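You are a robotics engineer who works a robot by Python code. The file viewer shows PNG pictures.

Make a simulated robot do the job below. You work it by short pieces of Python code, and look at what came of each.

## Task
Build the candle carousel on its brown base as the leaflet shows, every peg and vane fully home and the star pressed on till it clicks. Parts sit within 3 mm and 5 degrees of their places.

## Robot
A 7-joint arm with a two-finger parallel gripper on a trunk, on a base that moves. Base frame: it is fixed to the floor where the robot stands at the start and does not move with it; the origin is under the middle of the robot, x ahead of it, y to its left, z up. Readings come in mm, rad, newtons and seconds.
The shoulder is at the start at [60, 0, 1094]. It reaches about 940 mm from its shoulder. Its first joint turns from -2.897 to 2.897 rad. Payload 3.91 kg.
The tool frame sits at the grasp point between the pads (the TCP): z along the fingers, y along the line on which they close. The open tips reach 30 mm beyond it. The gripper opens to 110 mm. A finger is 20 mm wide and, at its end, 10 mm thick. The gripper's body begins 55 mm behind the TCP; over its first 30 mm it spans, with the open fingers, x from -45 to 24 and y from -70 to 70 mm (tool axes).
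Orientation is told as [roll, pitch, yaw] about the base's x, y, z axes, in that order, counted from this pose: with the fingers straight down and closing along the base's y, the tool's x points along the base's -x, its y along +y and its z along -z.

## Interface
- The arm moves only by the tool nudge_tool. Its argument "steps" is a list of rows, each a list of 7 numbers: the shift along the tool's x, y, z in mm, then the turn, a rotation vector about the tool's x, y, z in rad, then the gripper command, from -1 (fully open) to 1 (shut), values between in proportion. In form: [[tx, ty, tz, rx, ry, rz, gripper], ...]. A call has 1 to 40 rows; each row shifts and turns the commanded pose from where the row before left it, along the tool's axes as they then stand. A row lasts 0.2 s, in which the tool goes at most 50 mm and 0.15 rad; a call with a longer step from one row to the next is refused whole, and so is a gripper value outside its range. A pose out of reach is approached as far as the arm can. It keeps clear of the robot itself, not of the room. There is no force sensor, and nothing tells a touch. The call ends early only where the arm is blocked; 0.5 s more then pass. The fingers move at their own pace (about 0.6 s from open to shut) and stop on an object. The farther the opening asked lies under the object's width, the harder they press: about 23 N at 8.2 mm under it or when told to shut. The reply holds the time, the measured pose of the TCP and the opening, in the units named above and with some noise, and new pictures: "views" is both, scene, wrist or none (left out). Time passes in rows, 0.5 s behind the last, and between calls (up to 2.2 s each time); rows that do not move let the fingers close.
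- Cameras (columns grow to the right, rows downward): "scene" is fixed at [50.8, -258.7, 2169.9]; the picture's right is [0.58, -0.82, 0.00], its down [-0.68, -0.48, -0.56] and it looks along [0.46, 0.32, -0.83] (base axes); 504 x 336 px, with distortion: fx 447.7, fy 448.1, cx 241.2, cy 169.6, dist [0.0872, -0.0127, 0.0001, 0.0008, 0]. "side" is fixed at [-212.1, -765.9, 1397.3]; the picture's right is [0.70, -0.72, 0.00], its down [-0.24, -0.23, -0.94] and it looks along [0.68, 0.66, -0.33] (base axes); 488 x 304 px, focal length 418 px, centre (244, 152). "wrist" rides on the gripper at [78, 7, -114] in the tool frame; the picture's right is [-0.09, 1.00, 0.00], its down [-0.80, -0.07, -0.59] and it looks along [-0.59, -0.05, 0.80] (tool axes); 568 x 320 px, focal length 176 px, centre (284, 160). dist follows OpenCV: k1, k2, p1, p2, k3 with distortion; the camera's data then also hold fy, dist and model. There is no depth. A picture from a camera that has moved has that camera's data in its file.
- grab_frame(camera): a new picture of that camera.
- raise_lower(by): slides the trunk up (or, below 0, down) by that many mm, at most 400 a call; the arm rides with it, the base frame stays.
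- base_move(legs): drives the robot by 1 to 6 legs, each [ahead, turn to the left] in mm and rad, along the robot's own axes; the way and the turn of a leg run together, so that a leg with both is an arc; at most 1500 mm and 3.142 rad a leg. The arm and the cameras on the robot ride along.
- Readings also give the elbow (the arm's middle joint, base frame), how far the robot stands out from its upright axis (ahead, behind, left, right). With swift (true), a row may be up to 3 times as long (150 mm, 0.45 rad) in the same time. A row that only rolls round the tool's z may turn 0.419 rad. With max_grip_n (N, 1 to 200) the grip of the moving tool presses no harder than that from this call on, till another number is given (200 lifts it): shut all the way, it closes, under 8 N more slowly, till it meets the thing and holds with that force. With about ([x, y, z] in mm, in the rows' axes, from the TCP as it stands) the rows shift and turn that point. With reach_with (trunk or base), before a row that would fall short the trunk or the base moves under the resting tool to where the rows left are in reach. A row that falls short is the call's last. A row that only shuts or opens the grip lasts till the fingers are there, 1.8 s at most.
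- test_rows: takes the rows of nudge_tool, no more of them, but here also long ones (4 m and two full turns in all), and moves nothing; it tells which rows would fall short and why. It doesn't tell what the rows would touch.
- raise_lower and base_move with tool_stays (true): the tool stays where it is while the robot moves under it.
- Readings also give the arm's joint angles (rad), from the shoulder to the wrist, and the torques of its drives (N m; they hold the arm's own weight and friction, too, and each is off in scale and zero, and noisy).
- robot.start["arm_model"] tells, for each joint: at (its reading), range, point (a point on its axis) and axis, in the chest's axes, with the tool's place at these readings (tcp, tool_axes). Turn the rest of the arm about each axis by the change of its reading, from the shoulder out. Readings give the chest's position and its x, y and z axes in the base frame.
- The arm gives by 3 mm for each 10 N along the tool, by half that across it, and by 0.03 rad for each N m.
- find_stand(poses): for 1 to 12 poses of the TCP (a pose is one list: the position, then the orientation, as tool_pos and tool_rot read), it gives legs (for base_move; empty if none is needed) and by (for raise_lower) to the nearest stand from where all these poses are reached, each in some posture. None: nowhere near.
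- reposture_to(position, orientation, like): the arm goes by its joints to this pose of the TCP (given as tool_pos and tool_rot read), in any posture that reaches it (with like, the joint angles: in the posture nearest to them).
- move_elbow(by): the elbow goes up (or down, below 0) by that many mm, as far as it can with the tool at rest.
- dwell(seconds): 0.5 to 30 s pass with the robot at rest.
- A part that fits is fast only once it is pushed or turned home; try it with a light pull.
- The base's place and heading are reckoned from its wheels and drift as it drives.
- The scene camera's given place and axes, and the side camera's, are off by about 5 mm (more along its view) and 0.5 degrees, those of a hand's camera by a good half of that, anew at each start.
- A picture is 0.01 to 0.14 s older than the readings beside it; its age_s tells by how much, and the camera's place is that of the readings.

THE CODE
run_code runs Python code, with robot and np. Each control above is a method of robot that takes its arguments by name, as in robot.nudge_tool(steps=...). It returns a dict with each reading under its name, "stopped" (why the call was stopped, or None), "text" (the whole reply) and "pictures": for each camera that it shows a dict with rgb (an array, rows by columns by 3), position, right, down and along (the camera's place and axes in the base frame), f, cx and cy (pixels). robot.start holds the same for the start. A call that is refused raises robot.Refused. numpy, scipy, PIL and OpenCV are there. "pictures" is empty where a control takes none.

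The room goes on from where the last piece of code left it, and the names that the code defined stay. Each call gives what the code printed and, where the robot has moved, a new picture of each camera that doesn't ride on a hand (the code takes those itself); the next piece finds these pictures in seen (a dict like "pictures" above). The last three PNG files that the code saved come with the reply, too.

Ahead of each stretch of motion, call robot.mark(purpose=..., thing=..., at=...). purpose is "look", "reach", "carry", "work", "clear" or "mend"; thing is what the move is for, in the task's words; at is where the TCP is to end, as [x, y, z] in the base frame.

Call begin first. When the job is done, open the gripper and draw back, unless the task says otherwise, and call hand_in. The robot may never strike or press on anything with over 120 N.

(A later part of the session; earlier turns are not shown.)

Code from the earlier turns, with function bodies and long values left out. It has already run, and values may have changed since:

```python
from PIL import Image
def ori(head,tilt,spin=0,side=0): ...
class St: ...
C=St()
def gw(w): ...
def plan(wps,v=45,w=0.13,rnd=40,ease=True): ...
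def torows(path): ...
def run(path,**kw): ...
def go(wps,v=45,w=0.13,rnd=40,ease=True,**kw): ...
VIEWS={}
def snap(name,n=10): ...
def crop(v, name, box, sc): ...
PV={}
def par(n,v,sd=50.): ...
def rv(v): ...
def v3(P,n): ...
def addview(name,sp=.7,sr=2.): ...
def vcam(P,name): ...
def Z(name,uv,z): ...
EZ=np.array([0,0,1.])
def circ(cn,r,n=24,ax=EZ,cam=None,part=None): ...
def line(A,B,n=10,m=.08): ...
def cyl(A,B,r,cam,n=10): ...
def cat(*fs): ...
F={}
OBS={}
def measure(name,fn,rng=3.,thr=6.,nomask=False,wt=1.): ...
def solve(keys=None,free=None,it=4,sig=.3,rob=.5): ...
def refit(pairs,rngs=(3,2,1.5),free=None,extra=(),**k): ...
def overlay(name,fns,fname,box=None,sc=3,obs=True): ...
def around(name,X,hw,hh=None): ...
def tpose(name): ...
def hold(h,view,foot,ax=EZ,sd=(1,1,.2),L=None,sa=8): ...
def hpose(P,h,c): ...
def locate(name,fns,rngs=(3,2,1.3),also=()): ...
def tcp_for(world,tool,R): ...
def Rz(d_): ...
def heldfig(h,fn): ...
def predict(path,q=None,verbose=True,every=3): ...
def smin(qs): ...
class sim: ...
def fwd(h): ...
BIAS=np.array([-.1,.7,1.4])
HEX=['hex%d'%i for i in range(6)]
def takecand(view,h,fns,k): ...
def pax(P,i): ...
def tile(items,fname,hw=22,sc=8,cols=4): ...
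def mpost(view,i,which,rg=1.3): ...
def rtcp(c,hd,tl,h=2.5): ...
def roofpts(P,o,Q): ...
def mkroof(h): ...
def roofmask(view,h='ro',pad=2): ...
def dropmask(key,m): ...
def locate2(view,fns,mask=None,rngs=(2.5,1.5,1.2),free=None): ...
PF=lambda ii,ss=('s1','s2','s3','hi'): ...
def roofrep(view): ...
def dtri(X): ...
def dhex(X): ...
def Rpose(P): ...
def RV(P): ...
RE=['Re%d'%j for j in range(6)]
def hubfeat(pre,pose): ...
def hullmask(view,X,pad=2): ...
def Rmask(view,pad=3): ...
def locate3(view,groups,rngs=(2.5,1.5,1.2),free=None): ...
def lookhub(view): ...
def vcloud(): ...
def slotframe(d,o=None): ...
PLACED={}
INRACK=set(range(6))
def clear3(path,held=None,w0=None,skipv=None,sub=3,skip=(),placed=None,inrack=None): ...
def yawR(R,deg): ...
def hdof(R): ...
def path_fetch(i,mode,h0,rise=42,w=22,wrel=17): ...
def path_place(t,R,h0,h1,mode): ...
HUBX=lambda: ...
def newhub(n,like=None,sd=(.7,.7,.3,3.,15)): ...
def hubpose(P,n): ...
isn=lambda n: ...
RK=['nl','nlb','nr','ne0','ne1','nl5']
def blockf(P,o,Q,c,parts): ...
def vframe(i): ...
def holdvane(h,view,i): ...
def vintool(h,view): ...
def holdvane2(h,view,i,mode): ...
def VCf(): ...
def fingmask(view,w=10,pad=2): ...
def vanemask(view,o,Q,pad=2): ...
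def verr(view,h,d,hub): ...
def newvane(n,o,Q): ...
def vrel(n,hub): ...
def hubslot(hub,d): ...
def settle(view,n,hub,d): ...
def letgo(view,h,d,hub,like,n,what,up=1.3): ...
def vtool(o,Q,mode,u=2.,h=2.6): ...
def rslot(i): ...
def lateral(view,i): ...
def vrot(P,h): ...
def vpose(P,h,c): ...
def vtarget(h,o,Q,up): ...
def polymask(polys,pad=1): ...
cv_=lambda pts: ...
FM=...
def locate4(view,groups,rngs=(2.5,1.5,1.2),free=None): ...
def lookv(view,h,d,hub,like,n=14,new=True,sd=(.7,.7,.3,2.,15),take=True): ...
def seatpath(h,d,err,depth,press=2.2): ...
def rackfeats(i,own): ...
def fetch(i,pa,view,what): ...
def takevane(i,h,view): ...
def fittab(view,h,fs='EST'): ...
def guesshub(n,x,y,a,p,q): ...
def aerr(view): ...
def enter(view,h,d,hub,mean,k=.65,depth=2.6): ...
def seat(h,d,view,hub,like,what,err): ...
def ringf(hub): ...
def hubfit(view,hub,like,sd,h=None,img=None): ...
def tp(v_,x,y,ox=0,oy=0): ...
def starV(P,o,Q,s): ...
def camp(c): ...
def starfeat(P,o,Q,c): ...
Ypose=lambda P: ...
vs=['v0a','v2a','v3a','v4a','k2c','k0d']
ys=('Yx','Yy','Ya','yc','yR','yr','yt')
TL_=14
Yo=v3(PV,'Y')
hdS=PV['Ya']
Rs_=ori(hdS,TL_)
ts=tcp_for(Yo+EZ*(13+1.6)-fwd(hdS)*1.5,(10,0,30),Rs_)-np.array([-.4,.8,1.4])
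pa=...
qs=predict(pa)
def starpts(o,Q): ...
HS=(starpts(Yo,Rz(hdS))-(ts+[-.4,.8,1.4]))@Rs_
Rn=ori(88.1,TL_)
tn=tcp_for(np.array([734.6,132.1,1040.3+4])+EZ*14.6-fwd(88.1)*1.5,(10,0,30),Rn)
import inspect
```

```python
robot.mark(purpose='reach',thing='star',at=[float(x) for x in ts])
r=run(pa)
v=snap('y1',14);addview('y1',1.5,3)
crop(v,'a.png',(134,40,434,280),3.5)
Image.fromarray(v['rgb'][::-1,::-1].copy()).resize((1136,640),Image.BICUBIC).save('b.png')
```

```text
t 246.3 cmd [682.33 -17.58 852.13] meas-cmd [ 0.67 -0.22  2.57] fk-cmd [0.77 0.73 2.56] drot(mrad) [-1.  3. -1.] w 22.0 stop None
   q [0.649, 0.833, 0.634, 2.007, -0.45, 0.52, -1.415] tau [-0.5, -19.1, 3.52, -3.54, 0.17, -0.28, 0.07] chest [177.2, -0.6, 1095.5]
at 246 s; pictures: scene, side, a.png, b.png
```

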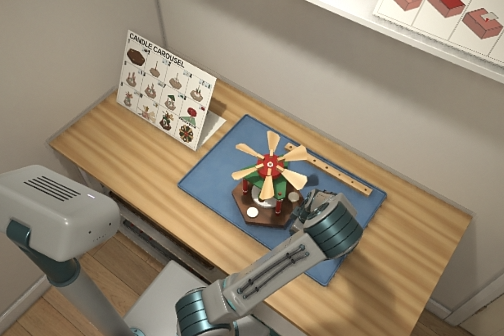

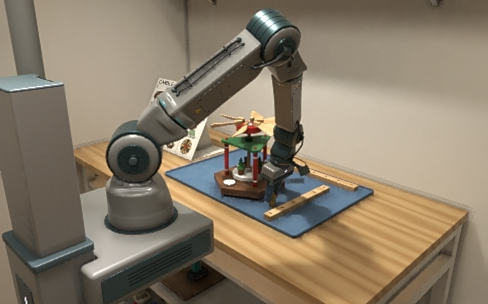

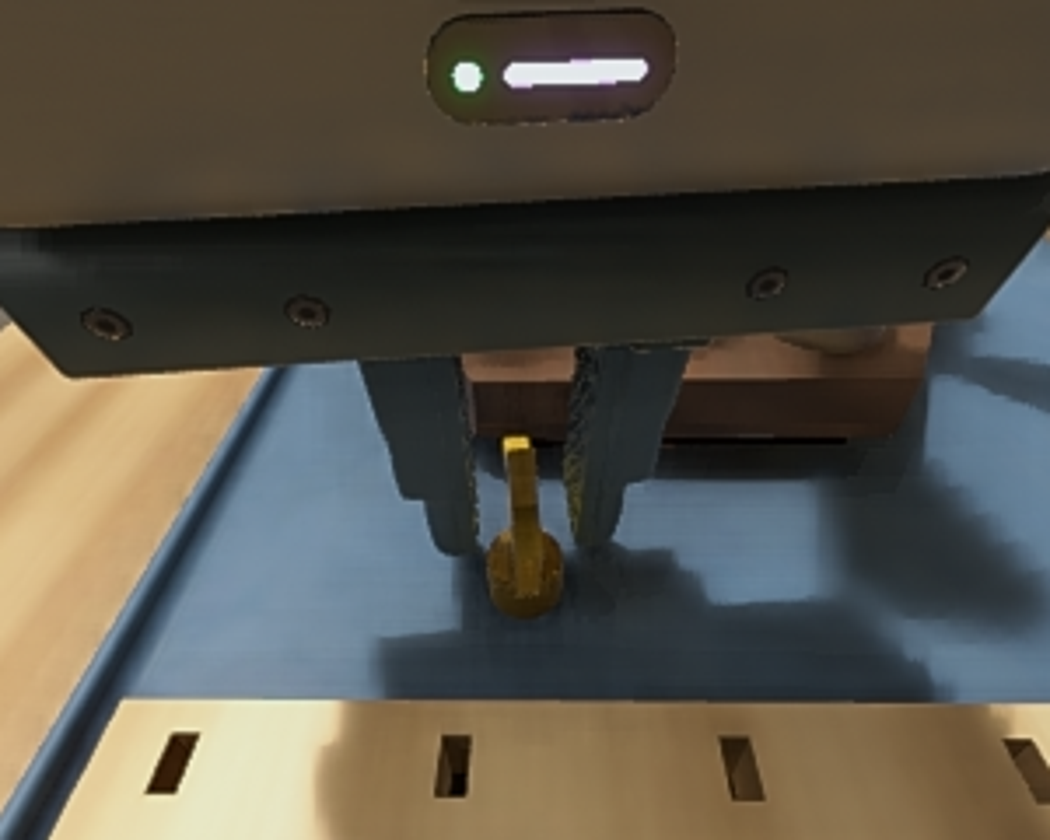

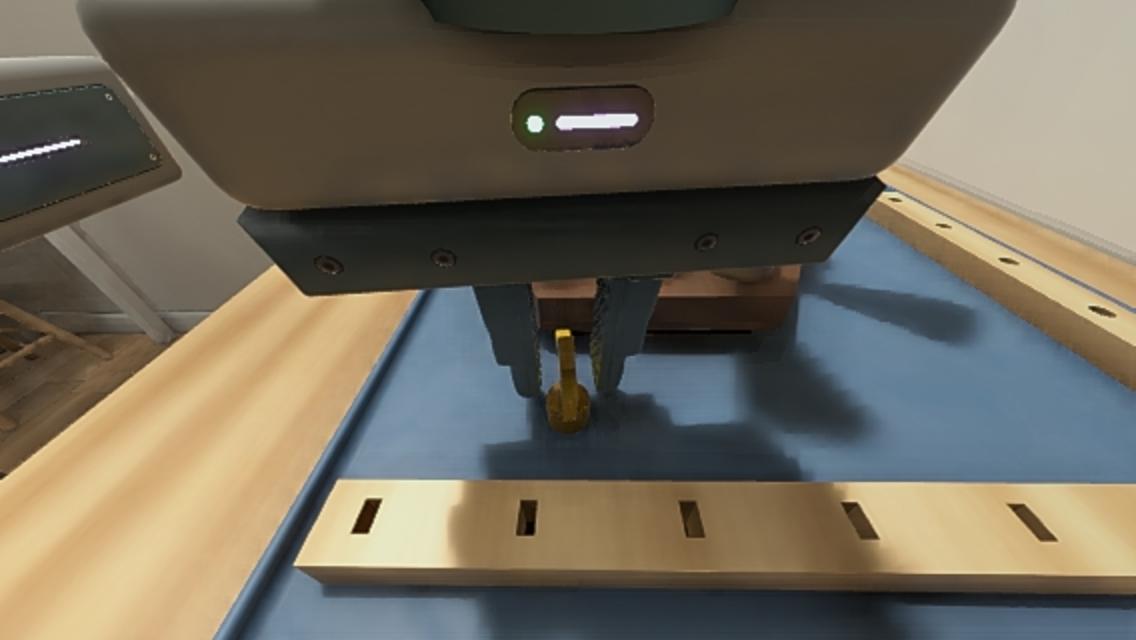

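```python
print(RK)
m0=fingmask('y1',22,1)
ks=locate4('y1',[(['nl','nlb','nr']+['nsl%d'%i for i in range(6)],None,False),(['Ystar','Yfoot','Ytop'],m0,True)])
print([(k[1],len(OBS[k]['i'])) for k in ks])
overlay('y1',['nl','nlb','nr']+['nsl%d'%i for i in range(6)]+['Ystar','Yfoot','Ytop'],'a.png',(120,130,480,310),3.5)
overlay('y1',['Ystar','Yfoot','Ytop'],'b.png',(255,155,315,225),14)
crop(VIEWS['y1'],'c.png',(255,155,315,225),14)
p,R=tpose('y1');o=v3(PV,'Y');print(R.T@(o-p), {k:round(PV[k],2) for k in PV if k[0] in 'yY' and len(k)<=3})
```

```text
['nl', 'nlb', 'nr', 'ne0', 'ne1', 'nl5']
(164, 0.208)
y1 actual-cmd [0.21 1.73 2.69] rot mrad [ 0.2  2.2 -1.5]
[('nl', 28), ('nlb', 4), ('nr', 16), ('nsl0', 18), ('nsl1', 18), ('nsl2', 18), ('nsl3', 18), ('nsl4', 16), ('Ystar', 5), ('Yfoot', 14), ('Ytop', 9)]
[13.26  0.57 45.56] {'Yx': np.float64(682.01), 'Yy': np.float64(-17.72), 'Yz': 807.4, 'Ya': np.float64(94.32), 'yc': np.float64(29.64), 'yR': np.float64(19.66), 'yr': np.float64(10.81), 'yt': np.float64(2.84), 'ys': np.float64(9.57), 'yh': np.float64(12.96)}
at 246 s; pictures: a.png, b.png, c.png
```

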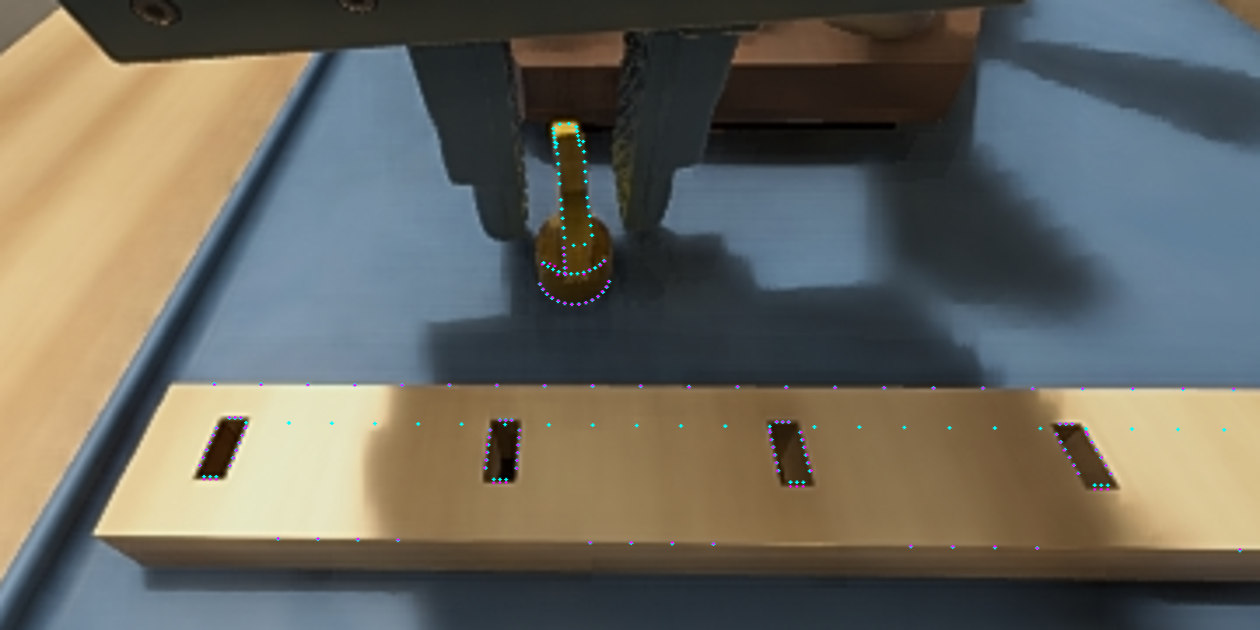

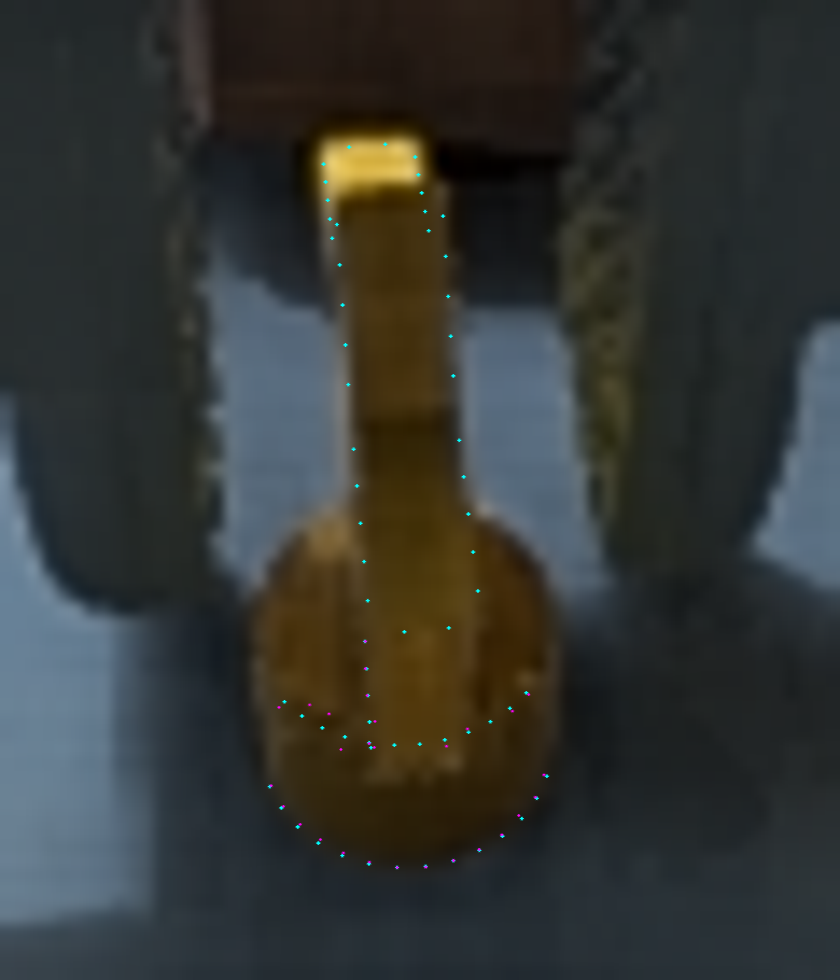

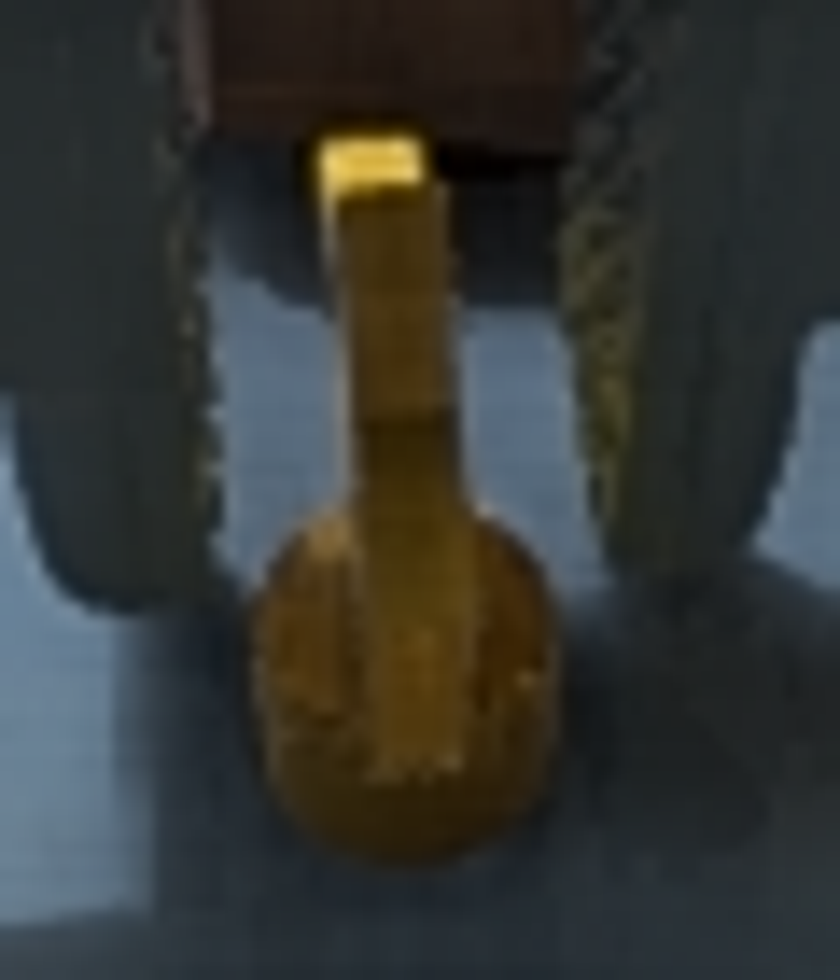

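```python
t2=C.p+np.array([0,0,-2.3])-1.2*fwd(94.32)+0.5*C.R[:,1]
print(t2)
r=run([(t2,C.R.copy(),C.g),(t2,C.R.copy(),C.g),(t2,C.R.copy(),gw(0))])
v=snap('y2',16);addview('y2',1.5,3)
ks=locate4('y2',[(['nl','nlb','nr']+['nsl%d'%i for i in range(6)],None,False)])
overlay('y2',['Ystar','Yfoot','Ytop'],'b.png',(255,155,315,225),14)
crop(VIEWS['y2'],'c.png',(255,155,315,225),14)
p,R=tpose('y2');o=v3(PV,'Y');print(R.T@(o-p))
```

```text
[681.93 -18.81 849.83]
t 247.3 cmd [681.93 -18.81 849.83] meas-cmd [ 0.47 -1.19  1.97] fk-cmd [ 0.97 -0.25  1.75] drot(mrad) [-1.  3. -1.] w 5.5 stop None
   q [0.651, 0.84, 0.63, 2.005, -0.454, 0.517, -1.417] tau [-0.58, -19.15, 3.79, -4.07, 0.22, -0.23, 0.07] chest [177.2, -0.6, 1095.5]
(136, 0.228)
y2 actual-cmd [0.33 1.68 2.43] rot mrad [ 2.4  2.6 -1.5]
[11.52  0.19 43.36]
at 247 s; pictures: scene, side, b.png, c.png
```

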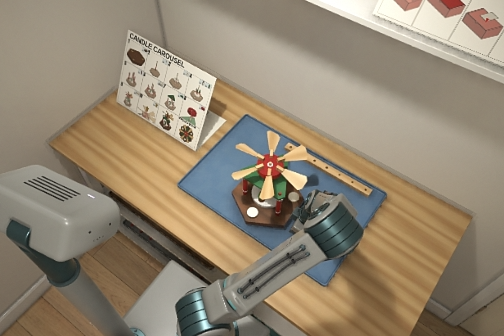

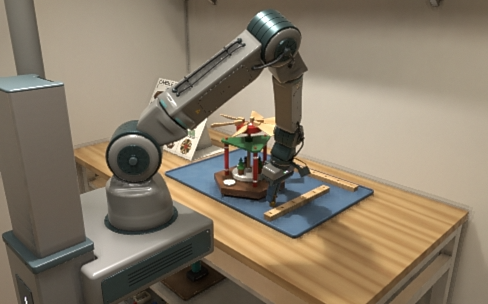

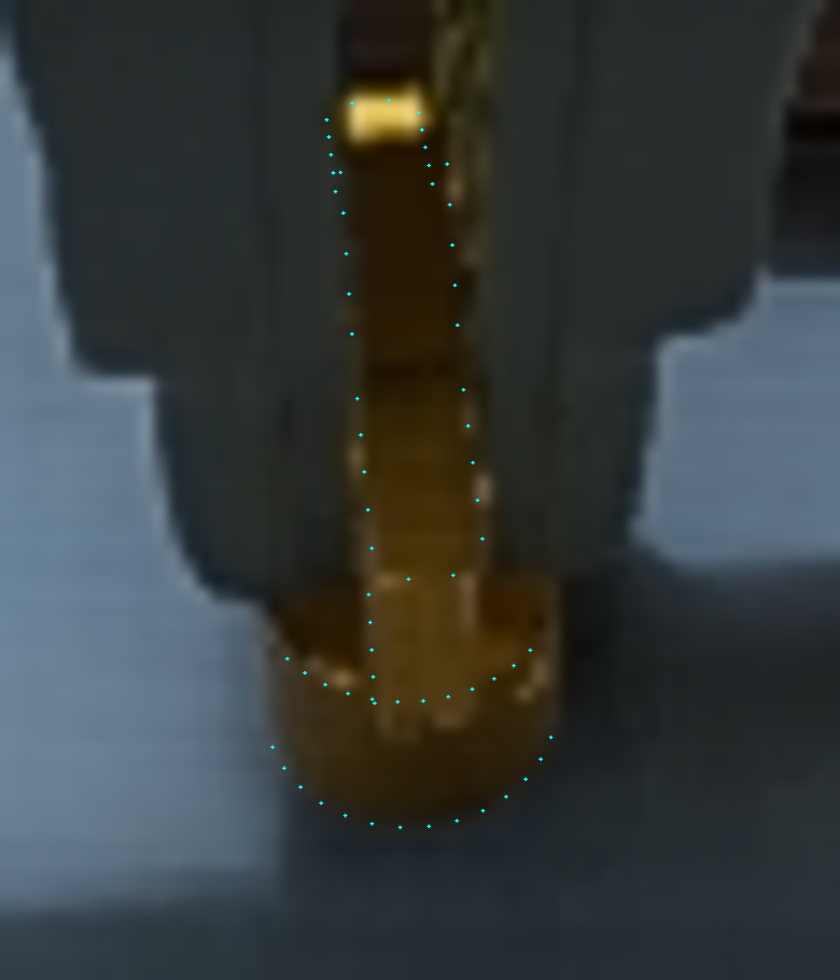

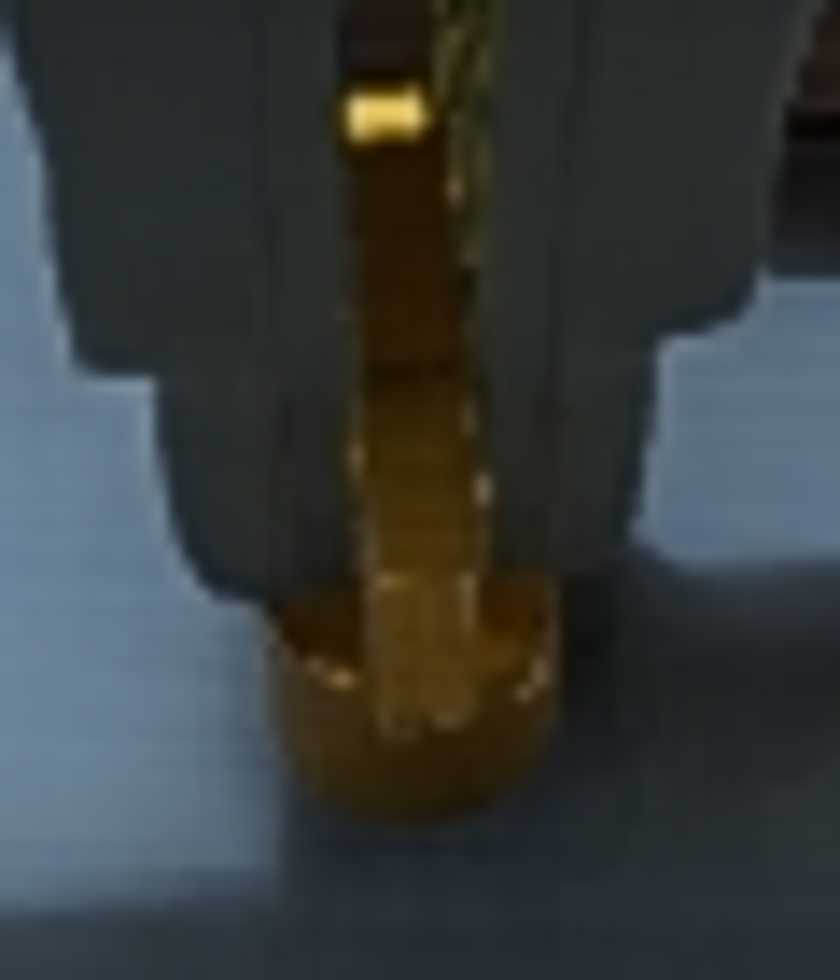

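```python
print([k for k in F if 'spin' in k.lower() or k.startswith('sp') or k.startswith('Hs')])
print([k for k in PV if k.startswith('Gs')])
print(BIAS)
```

```text
['Hs_s0', 'Hs_s1', 'Hs_s2', 'Hs_s3', 'Hs_s4', 'Hs_s5', 'Hs_o', 'Hs_r', 'Hs_w']
[]
[-0.1  0.7  1.4]
at 247 s; pictures: none, as the robot has not moved
```

```python
hold('Gs','y2',v3(PV,'Y'),sd=(.7,.7,.15),sa=10)
def Gq(P,c):
    o,a,Qp=hpose(P,'Gs',c);return o,a,Qp@Ypose(P)[1]
F['Gs_f']=lambda P,c:(lambda o,a,Q:circ(o,P['ys'],18,a,c,(-80,80)))(*Gq(P,c))
F['Gs_c']=lambda P,c:(lambda o,a,Q:cyl(o+a*1,o+a*12,P['ys'],c,5))(*Gq(P,c))
F['Gs_t']=lambda P,c:(lambda o,a,Q:circ(o+a*P['yh'],P['ys'],12,a,c,(-70,70)))(*Gq(P,c))
F['Gs_s']=lambda P,c:(lambda o,a,Q:starfeat(P,o,Q,c))(*Gq(P,c))
for rg in (2,1.3):
    for f in('Gs_f','Gs_c'): measure('y2',f,rg,nomask=True)
    print(solve([('y2','Gs_f'),('y2','Gs_c')],isn('Gs'),it=3))
print({k:round(float(PV['Gs'+k]),2) for k in 'xyzabc'})
c=vcam(PV,'y2');o,a,Q=Gq(PV,c);print('foot in tool',c['R'].T@(o-c['p']),'axis',c['R'].T@a)
overlay('y2',['Gs_f','Gs_c','Gs_t','Gs_s'],'b.png',(265,155,305,225),14)
print([k for k in F if not k[0] in 'HWvV' and len(k)<6][:200])
```

```text
(28, 0.172)
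(27, 0.197)
{'x': 0.26, 'y': 0.25, 'z': -0.02, 'a': -1.79, 'b': -0.86, 'c': -0.0}
foot in tool [11.29 -0.09 43.43] axis [-0.24  0.   -0.97]
['pt.h2', 'pt.h1', 'pt.h3', 'pt.c1', 'pt.c2', 'pt.c3', 'pt.p1', 'pt.p2', 'pt.t1', 'pt.t2', 'hex0', 'hex1', 'hex2', 'hex3', 'hex4', 'hex5', 'ph0', 'cup0', 'cupf0', 'ph1', 'cup1', 'cupf1', 'ph2', 'cup2', 'cupf2', 'ch', 'rh0', 'rh1', 'rh2', 'rbore', 'rboss', 'rout', 'dh0', 'dh1', 'dh2', 'dout', 'dbore', 'uout', 'uring', 'ubore', 'k0', 'k1', 'k2', 'rack', 'rackb', 'q0', 'q0bot', 'q0top', 'q0peg', 'q0sh', 'q1', 'q1bot', 'q1top', 'q1peg', 'q1sh', 'q2', 'q2bot', 'q2top', 'q2peg', 'q2sh', 's0', 's0col', '!f110', '!f50', 'rackf', 'hs', 'hs2', 's1', 's1col', 'hd', 'nl', 'nlb', 'nr', 'ne0', 'ne1', 'hex5b', 'rackL', 's1R', 's1T', 'xd', 'xs', 't1', 'wn', 't2', 'rackR', 'sh', '!ha', 'eout', 'ebot', 'eh0', 'ehn0', 'eh1', 'ehn1', 'eh2', 'ehn2', 'th', 'nl5', '!hb', 'wnh', '!hc', 'Q0', 'Qr0', 'Q1', 'Qr1', 'Q2', 'Qr2', '!hp', '!hq', '!hpS', '!hpR', '!hqS', '!hqR', 'qh2', '!hrS', '!hrR', 'qh1', '!huS', '!huR', 'cupb0', 'cupb1', 'cupb2', 'k3', 'k3n', 'k3b', 'k3s', 'k4', 'k4n', 'k4b', 'k4s', 'k5', 'k5n', 'k5b', 'k5s', '!ca', 'ks1', 'cb_', 'cb_n', 'cb_b', 'cb_s', '!cb', 'ks2', 'cc_', 'cc_n', 'cc_b', 'cc_s', '!cc', '!cd', 'ks0', 'P0lo', 'P0hi', 'P0s0', 'P0s1', 'P0s2', 'P0ft', 'P1lo', 'P1hi', 'P1s0', 'P1s1', 'P1s2', 'P1ft', 'P2lo', 'P2hi', 'P2s0', 'P2s1', 'P2s2', 'P2ft', '!roH', '!roB', '!roO', 'P0s3', 'P1s3', 'P2s3', 'P1tip', 'P2tip', 'P0tip', 'Re0', 'Re1', 'Re2', 'Re3', 'Re4', 'Re5', 'Rboss', '!hus0', '!hus1', '!hus2', '!hus3', '!hus4', '!hus5', '!huo', '!hur', 'Tthin', 'Tstep', '!vat', '!vab', '!vae', '!vai', '!vaS', '!vaT', '!vaE', 'nsl0']
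at 247 s; pictures: b.png
```

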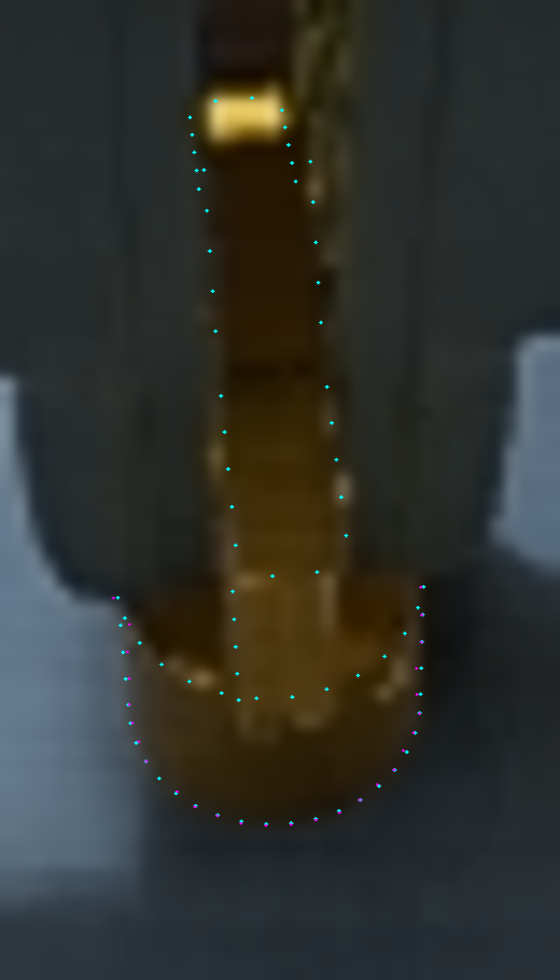

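```python
c=vcam(PV,'y2');o,a,Q=Gq(PV,c);FT=c['R'].T@(o-c['p']);AT=c['R'].T@a
print(Rn@AT)
HS=(starpts(o,Q)-c['p'])@c['R']
B2=np.array([.7,.3,1.6])
TIP=np.array([734.45,132.0,1040.3])
tn=TIP+18*EZ-Rn@FT-B2
print(tn)
pb=plan([(C.p+32*EZ,None),((685,-52,930),None),((688,-56,1105),None),((720,60,1128),Rn),(tn+8*EZ-6*fwd(88.1),Rn),(tn,Rn)],v=[18,35,45,45,35,12],rnd=[14,30,50,40,8,0])
for p,R,g in pb: print(p.round(1), (R[:,2]).round(2), round((1-g)*55,1))
clear3(pb,HS,5.5,skip=('star',))
print(robot.test_rows(steps=torows(pb))['text'][:600])
```

```text
[-0.  0.  1.]
[ 733.67  132.15 1101.58]
[681.9 -18.8 857.7] [-0.02  0.24 -0.97] 0.0
[682.  -19.4 875.3] [-0.02  0.24 -0.97] 0.0
[683.1 -31.7 900.5] [-0.02  0.24 -0.97] 0.0
[684.7 -47.9 930.3] [-0.02  0.24 -0.97] 0.0
[685.7 -53.  973.2] [-0.02  0.24 -0.97] 0.0
[ 686.5  -54.  1017.1] [-0.02  0.24 -0.97] 0.0
[ 687.3  -54.8 1061.1] [-0.02  0.24 -0.97] 0.0
[ 692.5  -38.9 1100.3] [-0.02  0.24 -0.97] 0.0
[ 703.4   -0.  1116.1] [-0.01  0.24 -0.97] 0.0
[ 714.8   41.7 1123.4] [ 0.    0.24 -0.97] 0.0
[ 723.7   78.5 1122.2] [ 0.01  0.24 -0.97] 0.0
[ 730.4  110.9 1113.8] [ 0.01  0.24 -0.97] 0.0
[ 733.6  129.7 1104.9] [ 0.01  0.24 -0.97] 0.0
[ 733.7  132.2 1101.6] [ 0.01  0.24 -0.97] 0.0
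  clear {'held/spindle': 16.0, 'held/slot-152': 18.6, 'held/slot148': 18.8, 'held/slot-92': 18.8, 'held/slot88': 19.1, 'held/slot-32': 19.3, 'body/slot-92': 19.3, 'held/slot28': 19.6}
every row is in reach
at 247 s; pictures: scene, side
```

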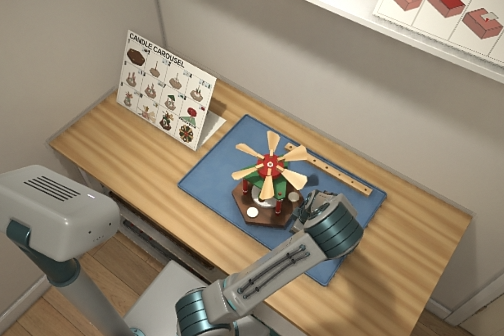

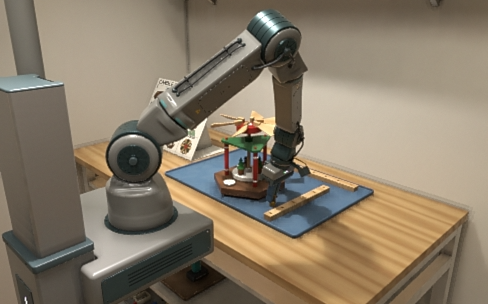

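```python
robot.mark(purpose='carry',thing='star',at=[float(x) for x in TIP-11*EZ-Rn@FT])
r=run(pb)
v=snap('y3',16);addview('y3',1.5,3)
crop(v,'a.png',(234,150,334,250),9)
Image.fromarray(v['rgb'][::-1,::-1].copy()).resize((1136,640),Image.BICUBIC).save('b.png')
```

```text
t 250.6 cmd [ 733.67  132.15 1101.58] meas-cmd [1.83 0.15 1.92] fk-cmd [ 0.97 -1.07  1.88] drot(mrad) [-0.  1. -1.] w 5.5 stop None
   q [0.492, 0.529, 0.911, 1.676, -0.208, 1.042, -1.112] tau [-0.18, -15.97, 3.37, -7.23, 0.28, -0.33, 0.0] chest [176.9, -2.0, 1094.0]
at 251 s; pictures: scene, side, a.png, b.png
```

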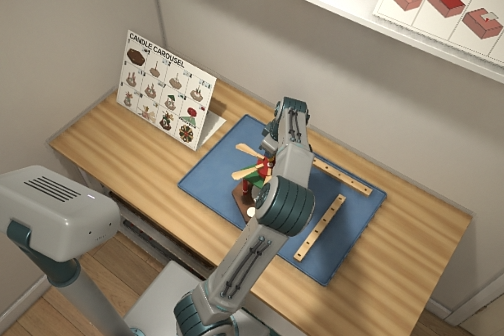

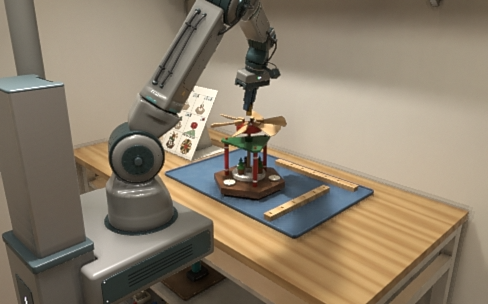

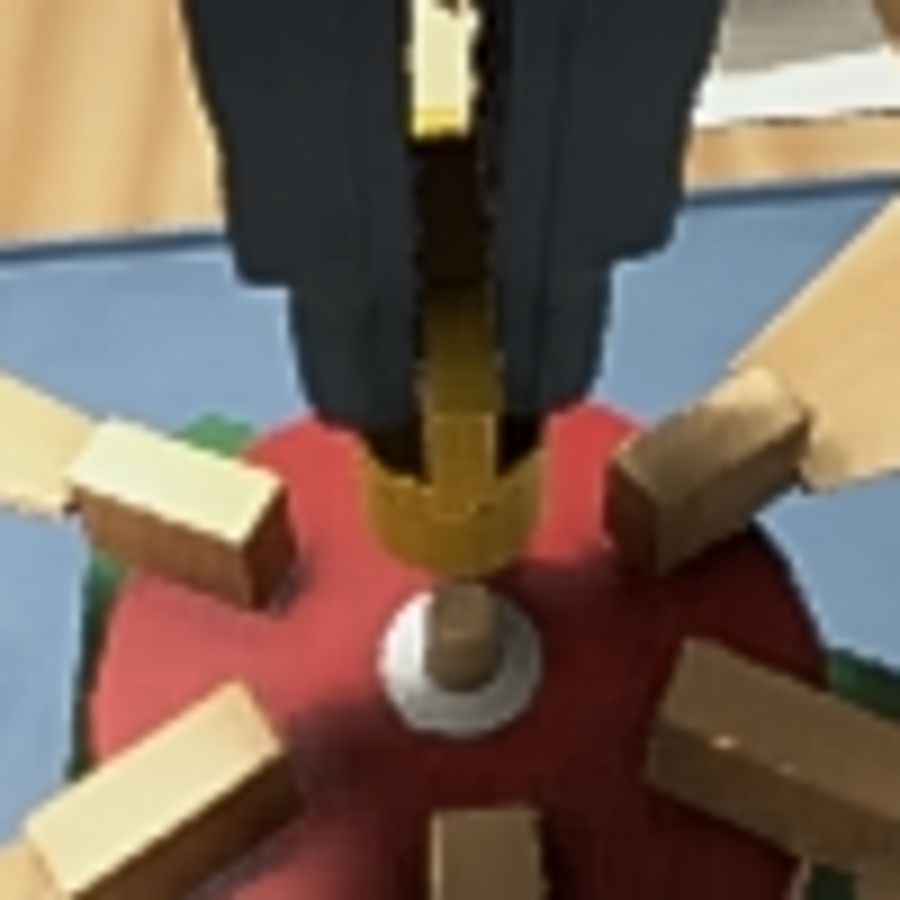

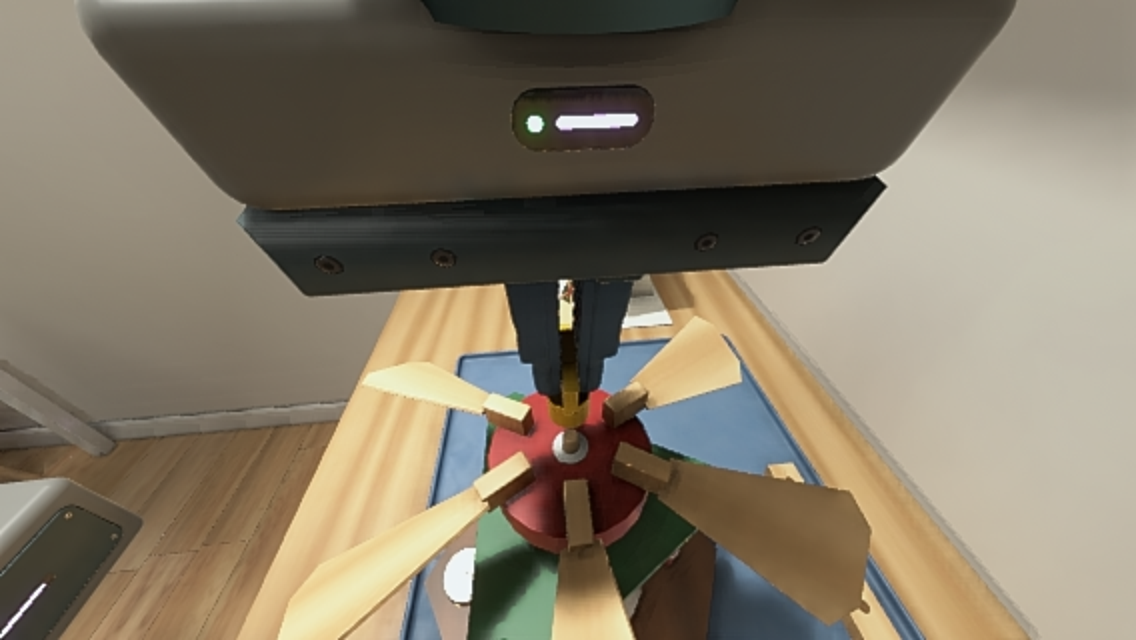

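```python
def starmask(view,pad=1):
    c=vcam(PV,view);o,a,Q=Gq(PV,c);return hullmask(view,starpts(o,Q)[20:],pad)
def looks(view,hub,like,take=False,n=14,sd=(.7,.7,.25,2.,6)):
    if take: snap(view,n);addview(view,1.5,3)
    m0=FM|starmask(view)
    for dd,(o,Q) in PLACED.items():
        a_,b_=vanemask(view,o,Q,2);m0=m0|a_|b_
    mh=m0|hullmask(view,HUBX(),3)
    fs=newhub(hub,like,sd)
    F[hub+'_w']=lambda P,c:(lambda o,a,Q,a0:circ(o+a*P['uwh'],P['uw'],28,a))(*hubpose(P,hub))
    c=vcam(PV,view);sp=hullmask(view,np.vstack([TIP+np.c_[3.8*np.cos(np.arange(12)*.5236),3.8*np.sin(np.arange(12)*.5236),np.full(12,z)] for z in(0,-11)]),1)
    ks=locate4(view,[([hub+'_o',hub+'_w'],m0|sp,True),(RE,mh,False),(HEX,mh|Rmask(view),False)],free=isn(hub))
    print('hub',{k:round(float(PV[hub+k]),2) for k in 'xyzapq'},[(k[1],len(OBS[k]['i'])) for k in ks])
    c=vcam(PV,view);o,a,Q=Gq(PV,c);print('star foot',o,'axis',a*1e3)
    return ks
ks=looks('y3','Ht','Hs')
par('Zx',734.45,1);par('Zy',132.0,1);par('Zz',1040.3,.3)
F['Zc']=lambda P,c:cyl(v3(P,'Z')-EZ*10,v3(P,'Z')-EZ*1.5,P['Tr'],c,6)
F['Zb']=lambda P,c:circ(v3(P,'Z')*[1,1,0]+EZ*1029.35,P['Tr']+.15,9,EZ,c,(-70,70))
F['Zt']=lambda P,c:circ(v3(P,'Z')-EZ*.4,P['Tr']-.3,16)
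overlay('y3',['Ht_o','Ht_w']+RE+HEX,'a.png',(200,170,370,320),6)
overlay('y3',['Gs_f','Gs_c','Ht_w','Zc','Zb','Zt'],'b.png',(265,190,305,240),18)
crop(VIEWS['y3'],'c.png',(265,190,305,240),18)
```

```text
(80, 0.161)
y3 actual-cmd [0.64 0.55 2.51] rot mrad [ 3.5  1.5 -1.7]
hub {'x': 734.32, 'y': 131.54, 'z': 1027.81, 'a': -31.97, 'p': 5.27, 'q': 1.73} [('Ht_o', 26), ('Ht_w', 23), ('Re1', 2), ('Re2', 1), ('Re3', 8), ('Re5', 9), ('hex3', 4), ('hex5', 7)]
star foot [ 734.32  132.4  1059.2 ] axis [  -2.68   -1.51 1000.  ]
at 251 s; pictures: a.png, b.png, c.png
```

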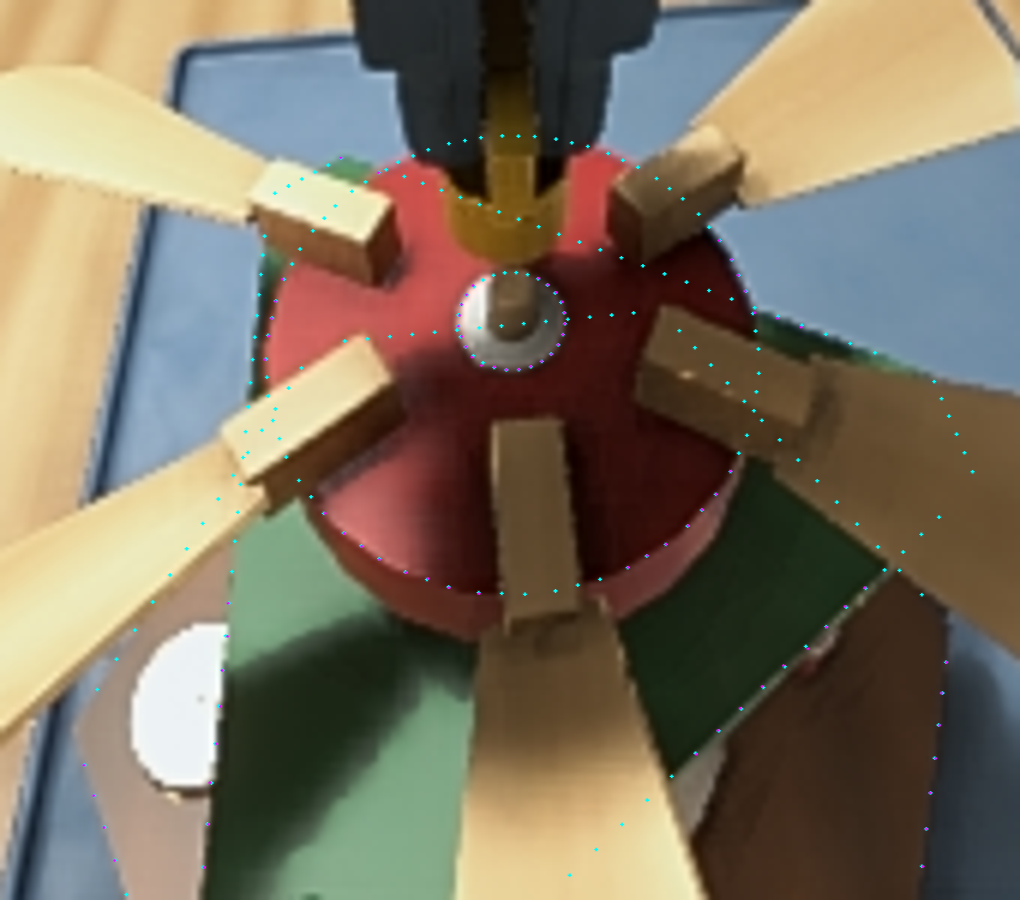

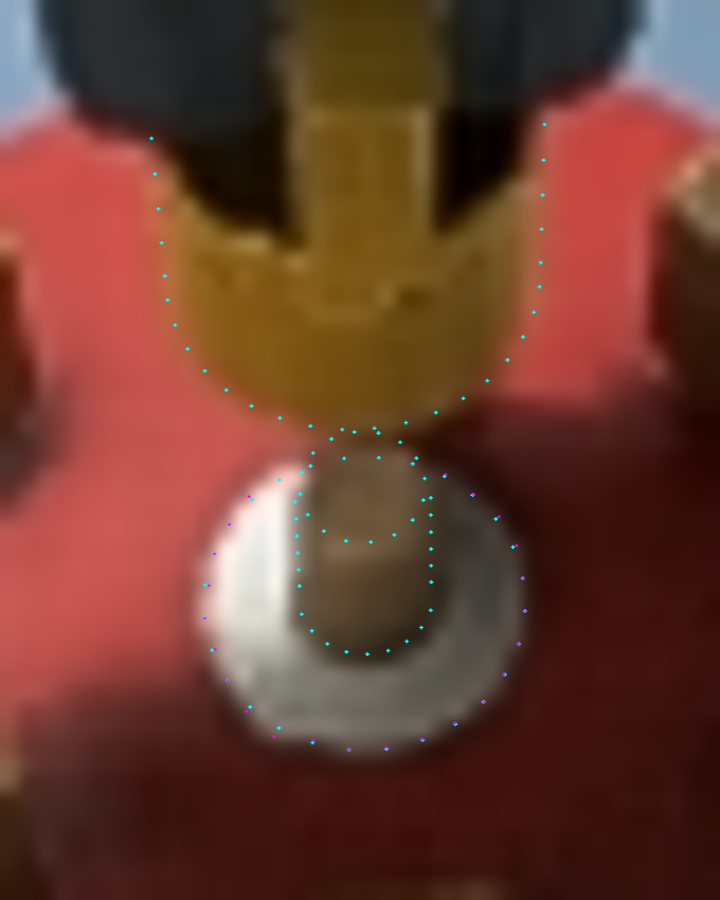

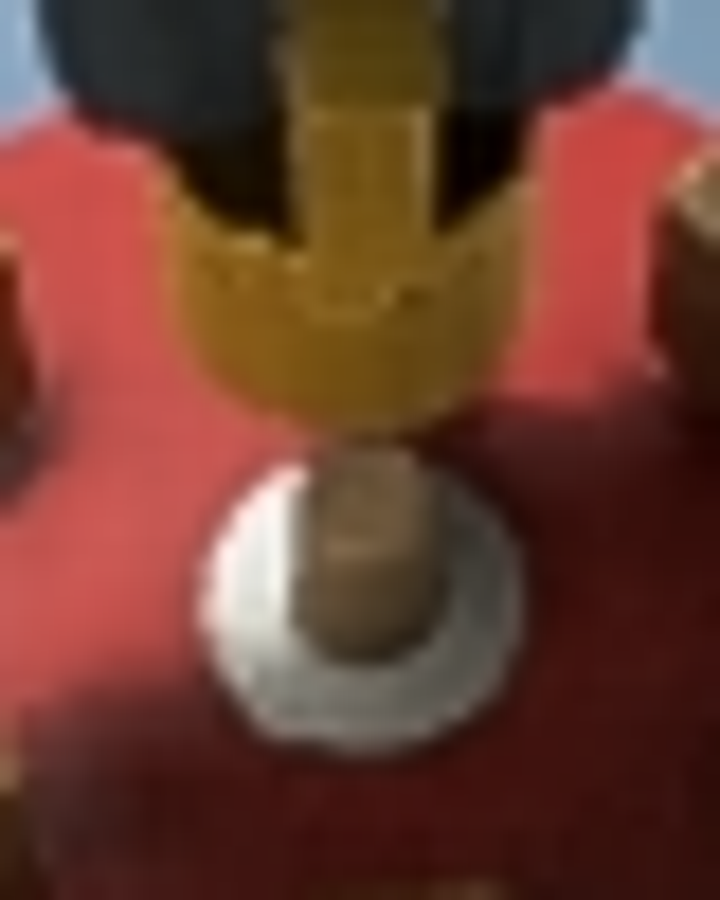

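```python
for rg in (1.6,1.2):
    for f in('Zc','Zb','Gs_f','Gs_c'): measure('y3',f,rg,nomask=True)
    print(solve([('y3','Zc'),('y3','Zb')],lambda n:n in('Zx','Zy'),it=3))
print(v3(PV,'Z'))
old={k:PV['Gs'+k] for k in 'xyzabc'}
print(solve([('y3','Gs_f'),('y3','Gs_c'),('y2','Gs_f'),('y2','Gs_c')],isn('Gs'),it=3))
print(old,{k:round(float(PV['Gs'+k]),2) for k in 'xyzabc'})
c=vcam(PV,'y3');o,a,Q=Gq(PV,c);print('star foot',o,'axis',a*1e3, 'in tool',c['R'].T@(o-c['p']))
overlay('y3',['Gs_f','Gs_c','Ht_w','Zc','Zb','Zt'],'b.png',(265,190,305,240),18)
```

```text
(21, 0.199)
(20, 0.22)
[ 733.98  131.15 1040.3 ]
(53, 0.284)
{'x': np.float64(0.2643846305867364), 'y': np.float64(0.2529395980975425), 'z': np.float64(-0.01950127937093373), 'a': np.float64(-1.7854321025352466), 'b': np.float64(-0.8579963866482531), 'c': np.float64(-3.977989359727105e-06)} {'x': 0.24, 'y': 0.33, 'z': -0.06, 'a': -3.67, 'b': -3.18, 'c': -0.0}
star foot [ 734.31  132.48 1059.17] axis [ -4.81  -3.61 999.98] in tool [11.23 -0.08 43.49]
at 251 s; pictures: b.png
```

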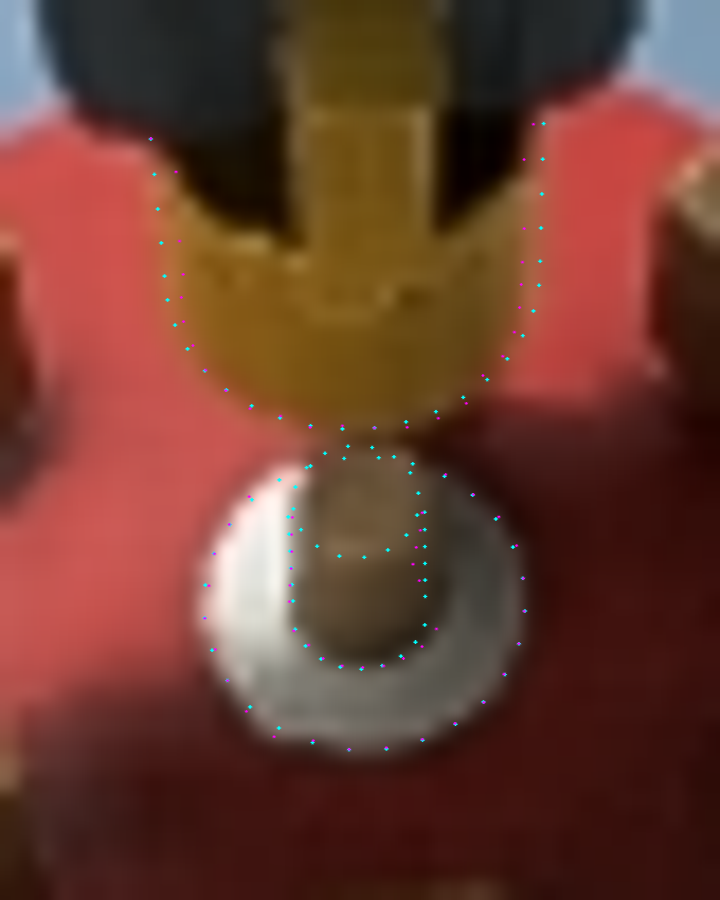

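```python
t4=C.p+np.array([0.03,-1.0,-18.2])
r=go([(C.p+np.array([0.03,-1.0,-8]),None),(t4,None)],v=[8,6],rnd=3)
ks=looks('y4','Hu','Ht',take=True)
overlay('y4',['Gs_f','Gs_c','Hu_w'],'b.png',(265,185,305,235),18)
crop(VIEWS['y4'],'c.png',(265,185,305,235),18)
```

```text
t 251.6 cmd [ 733.7   131.15 1083.38] meas-cmd [ 1.9  -0.75  2.12] fk-cmd [ 1.55 -1.59  2.11] drot(mrad) [-0.  1. -1.] w 5.5 stop None
   q [0.485, 0.548, 0.895, 1.702, -0.223, 1.0, -1.108] tau [-0.44, -16.64, 3.61, -7.02, 0.32, -0.27, 0.08] chest [176.9, -1.9, 1094.0]
(75, 0.185)
y4 actual-cmd [0.93 0.59 2.63] rot mrad [ 3.   0.8 -2.9]
hub {'x': 734.32, 'y': 131.62, 'z': 1027.68, 'a': -31.84, 'p': 4.76, 'q': 0.55} [('Hu_o', 22), ('Hu_w', 14), ('Re3', 11), ('Re5', 9), ('hex0', 1), ('hex2', 5), ('hex3', 5), ('hex5', 8)]
star foot [ 734.66  131.5  1041.09] axis [ -5.54  -3.16 999.98]
at 252 s; pictures: scene, side, b.png, c.png
```

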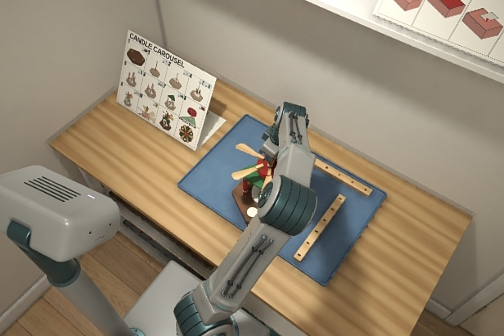

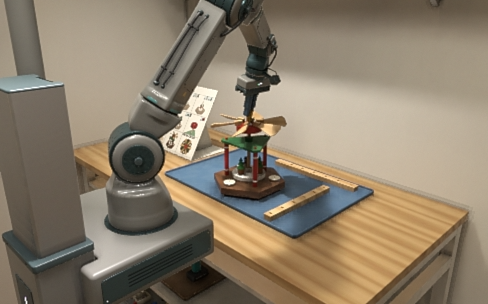

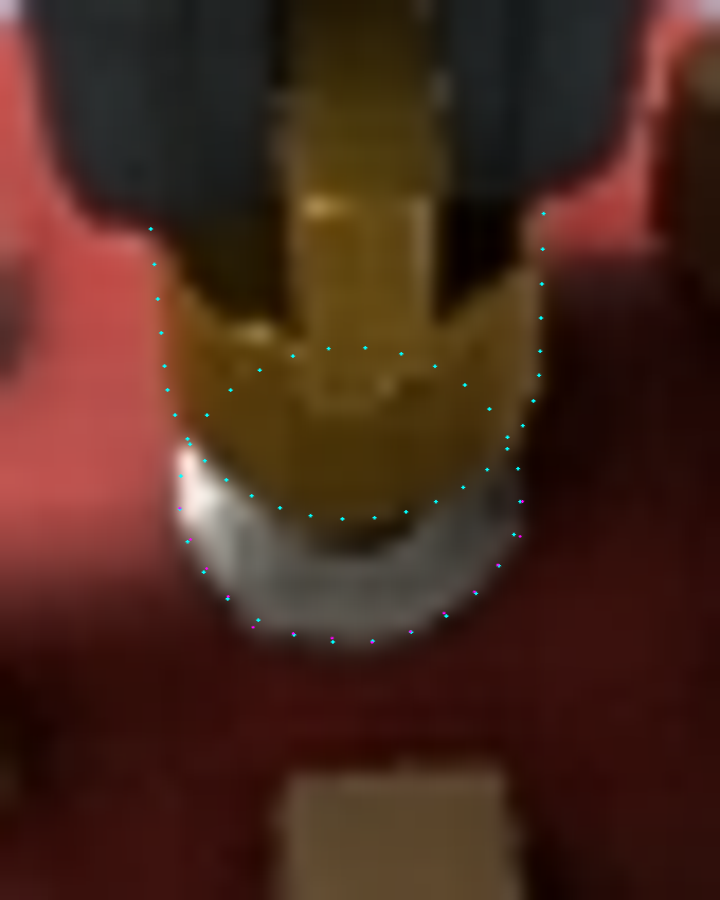

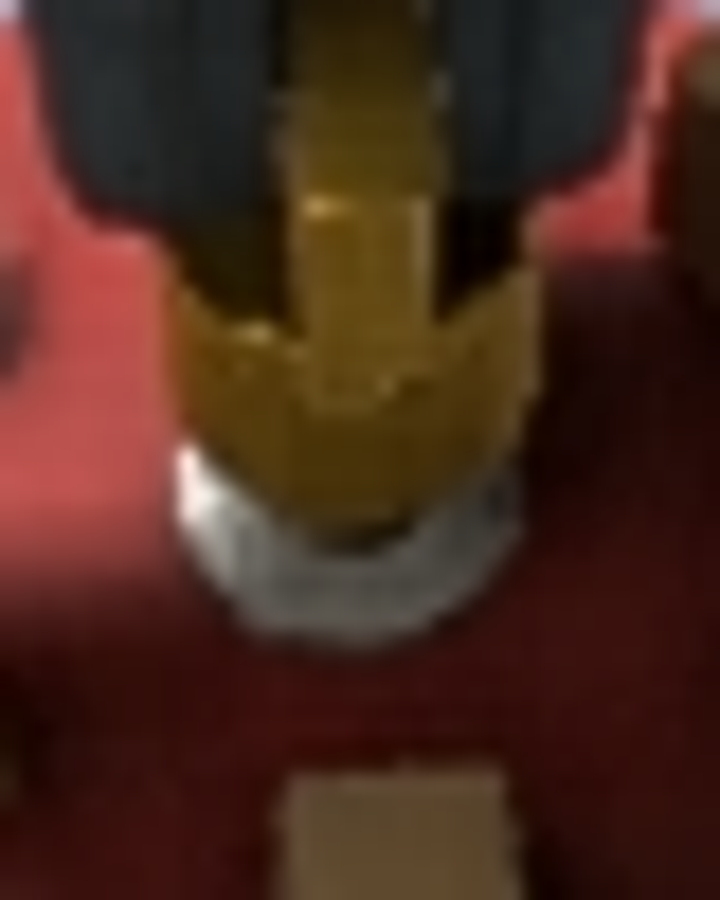

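```python
robot.mark(purpose='work',thing='star',at=[float(x) for x in C.p+[-.3,0,-12]])
p0=C.p.copy()
r=run([(p0+np.array([-.3,0,-z]),C.R.copy(),C.g) for z in(.8,2.3,4.5,7)])
ks=looks('y5','Hv','Hu',take=True)
overlay('y5',['Gs_f','Gs_c','Hv_w'],'b.png',(265,185,305,235),18)
crop(VIEWS['y5'],'c.png',(265,185,305,235),18)
```

```text
t 252.9 cmd [ 733.4   131.15 1076.38] meas-cmd [ 1.6  -1.05  0.82] fk-cmd [ 0.69 -1.33  1.37] drot(mrad) [-0.  1. -1.] w 5.5 stop None
   q [0.482, 0.555, 0.89, 1.716, -0.229, 0.981, -1.107] tau [-0.55, -16.27, 3.43, -7.24, 0.24, -0.28, 0.09] chest [176.8, -2.0, 1094.0]
(72, 0.182)
y5 actual-cmd [0.2  0.31 2.16] rot mrad [ 4.   0.4 -2.5]
hub {'x': 733.76, 'y': 131.23, 'z': 1027.52, 'a': -32.21, 'p': 3.75, 'q': 1.74} [('Hv_o', 23), ('Hv_w', 8), ('Re3', 11), ('Re5', 10), ('hex0', 1), ('hex2', 6), ('hex3', 5), ('hex5', 8)]
star foot [ 733.65  131.26 1033.62] axis [ -5.85  -4.09 999.97]
at 253 s; pictures: scene, side, b.png, c.png
```

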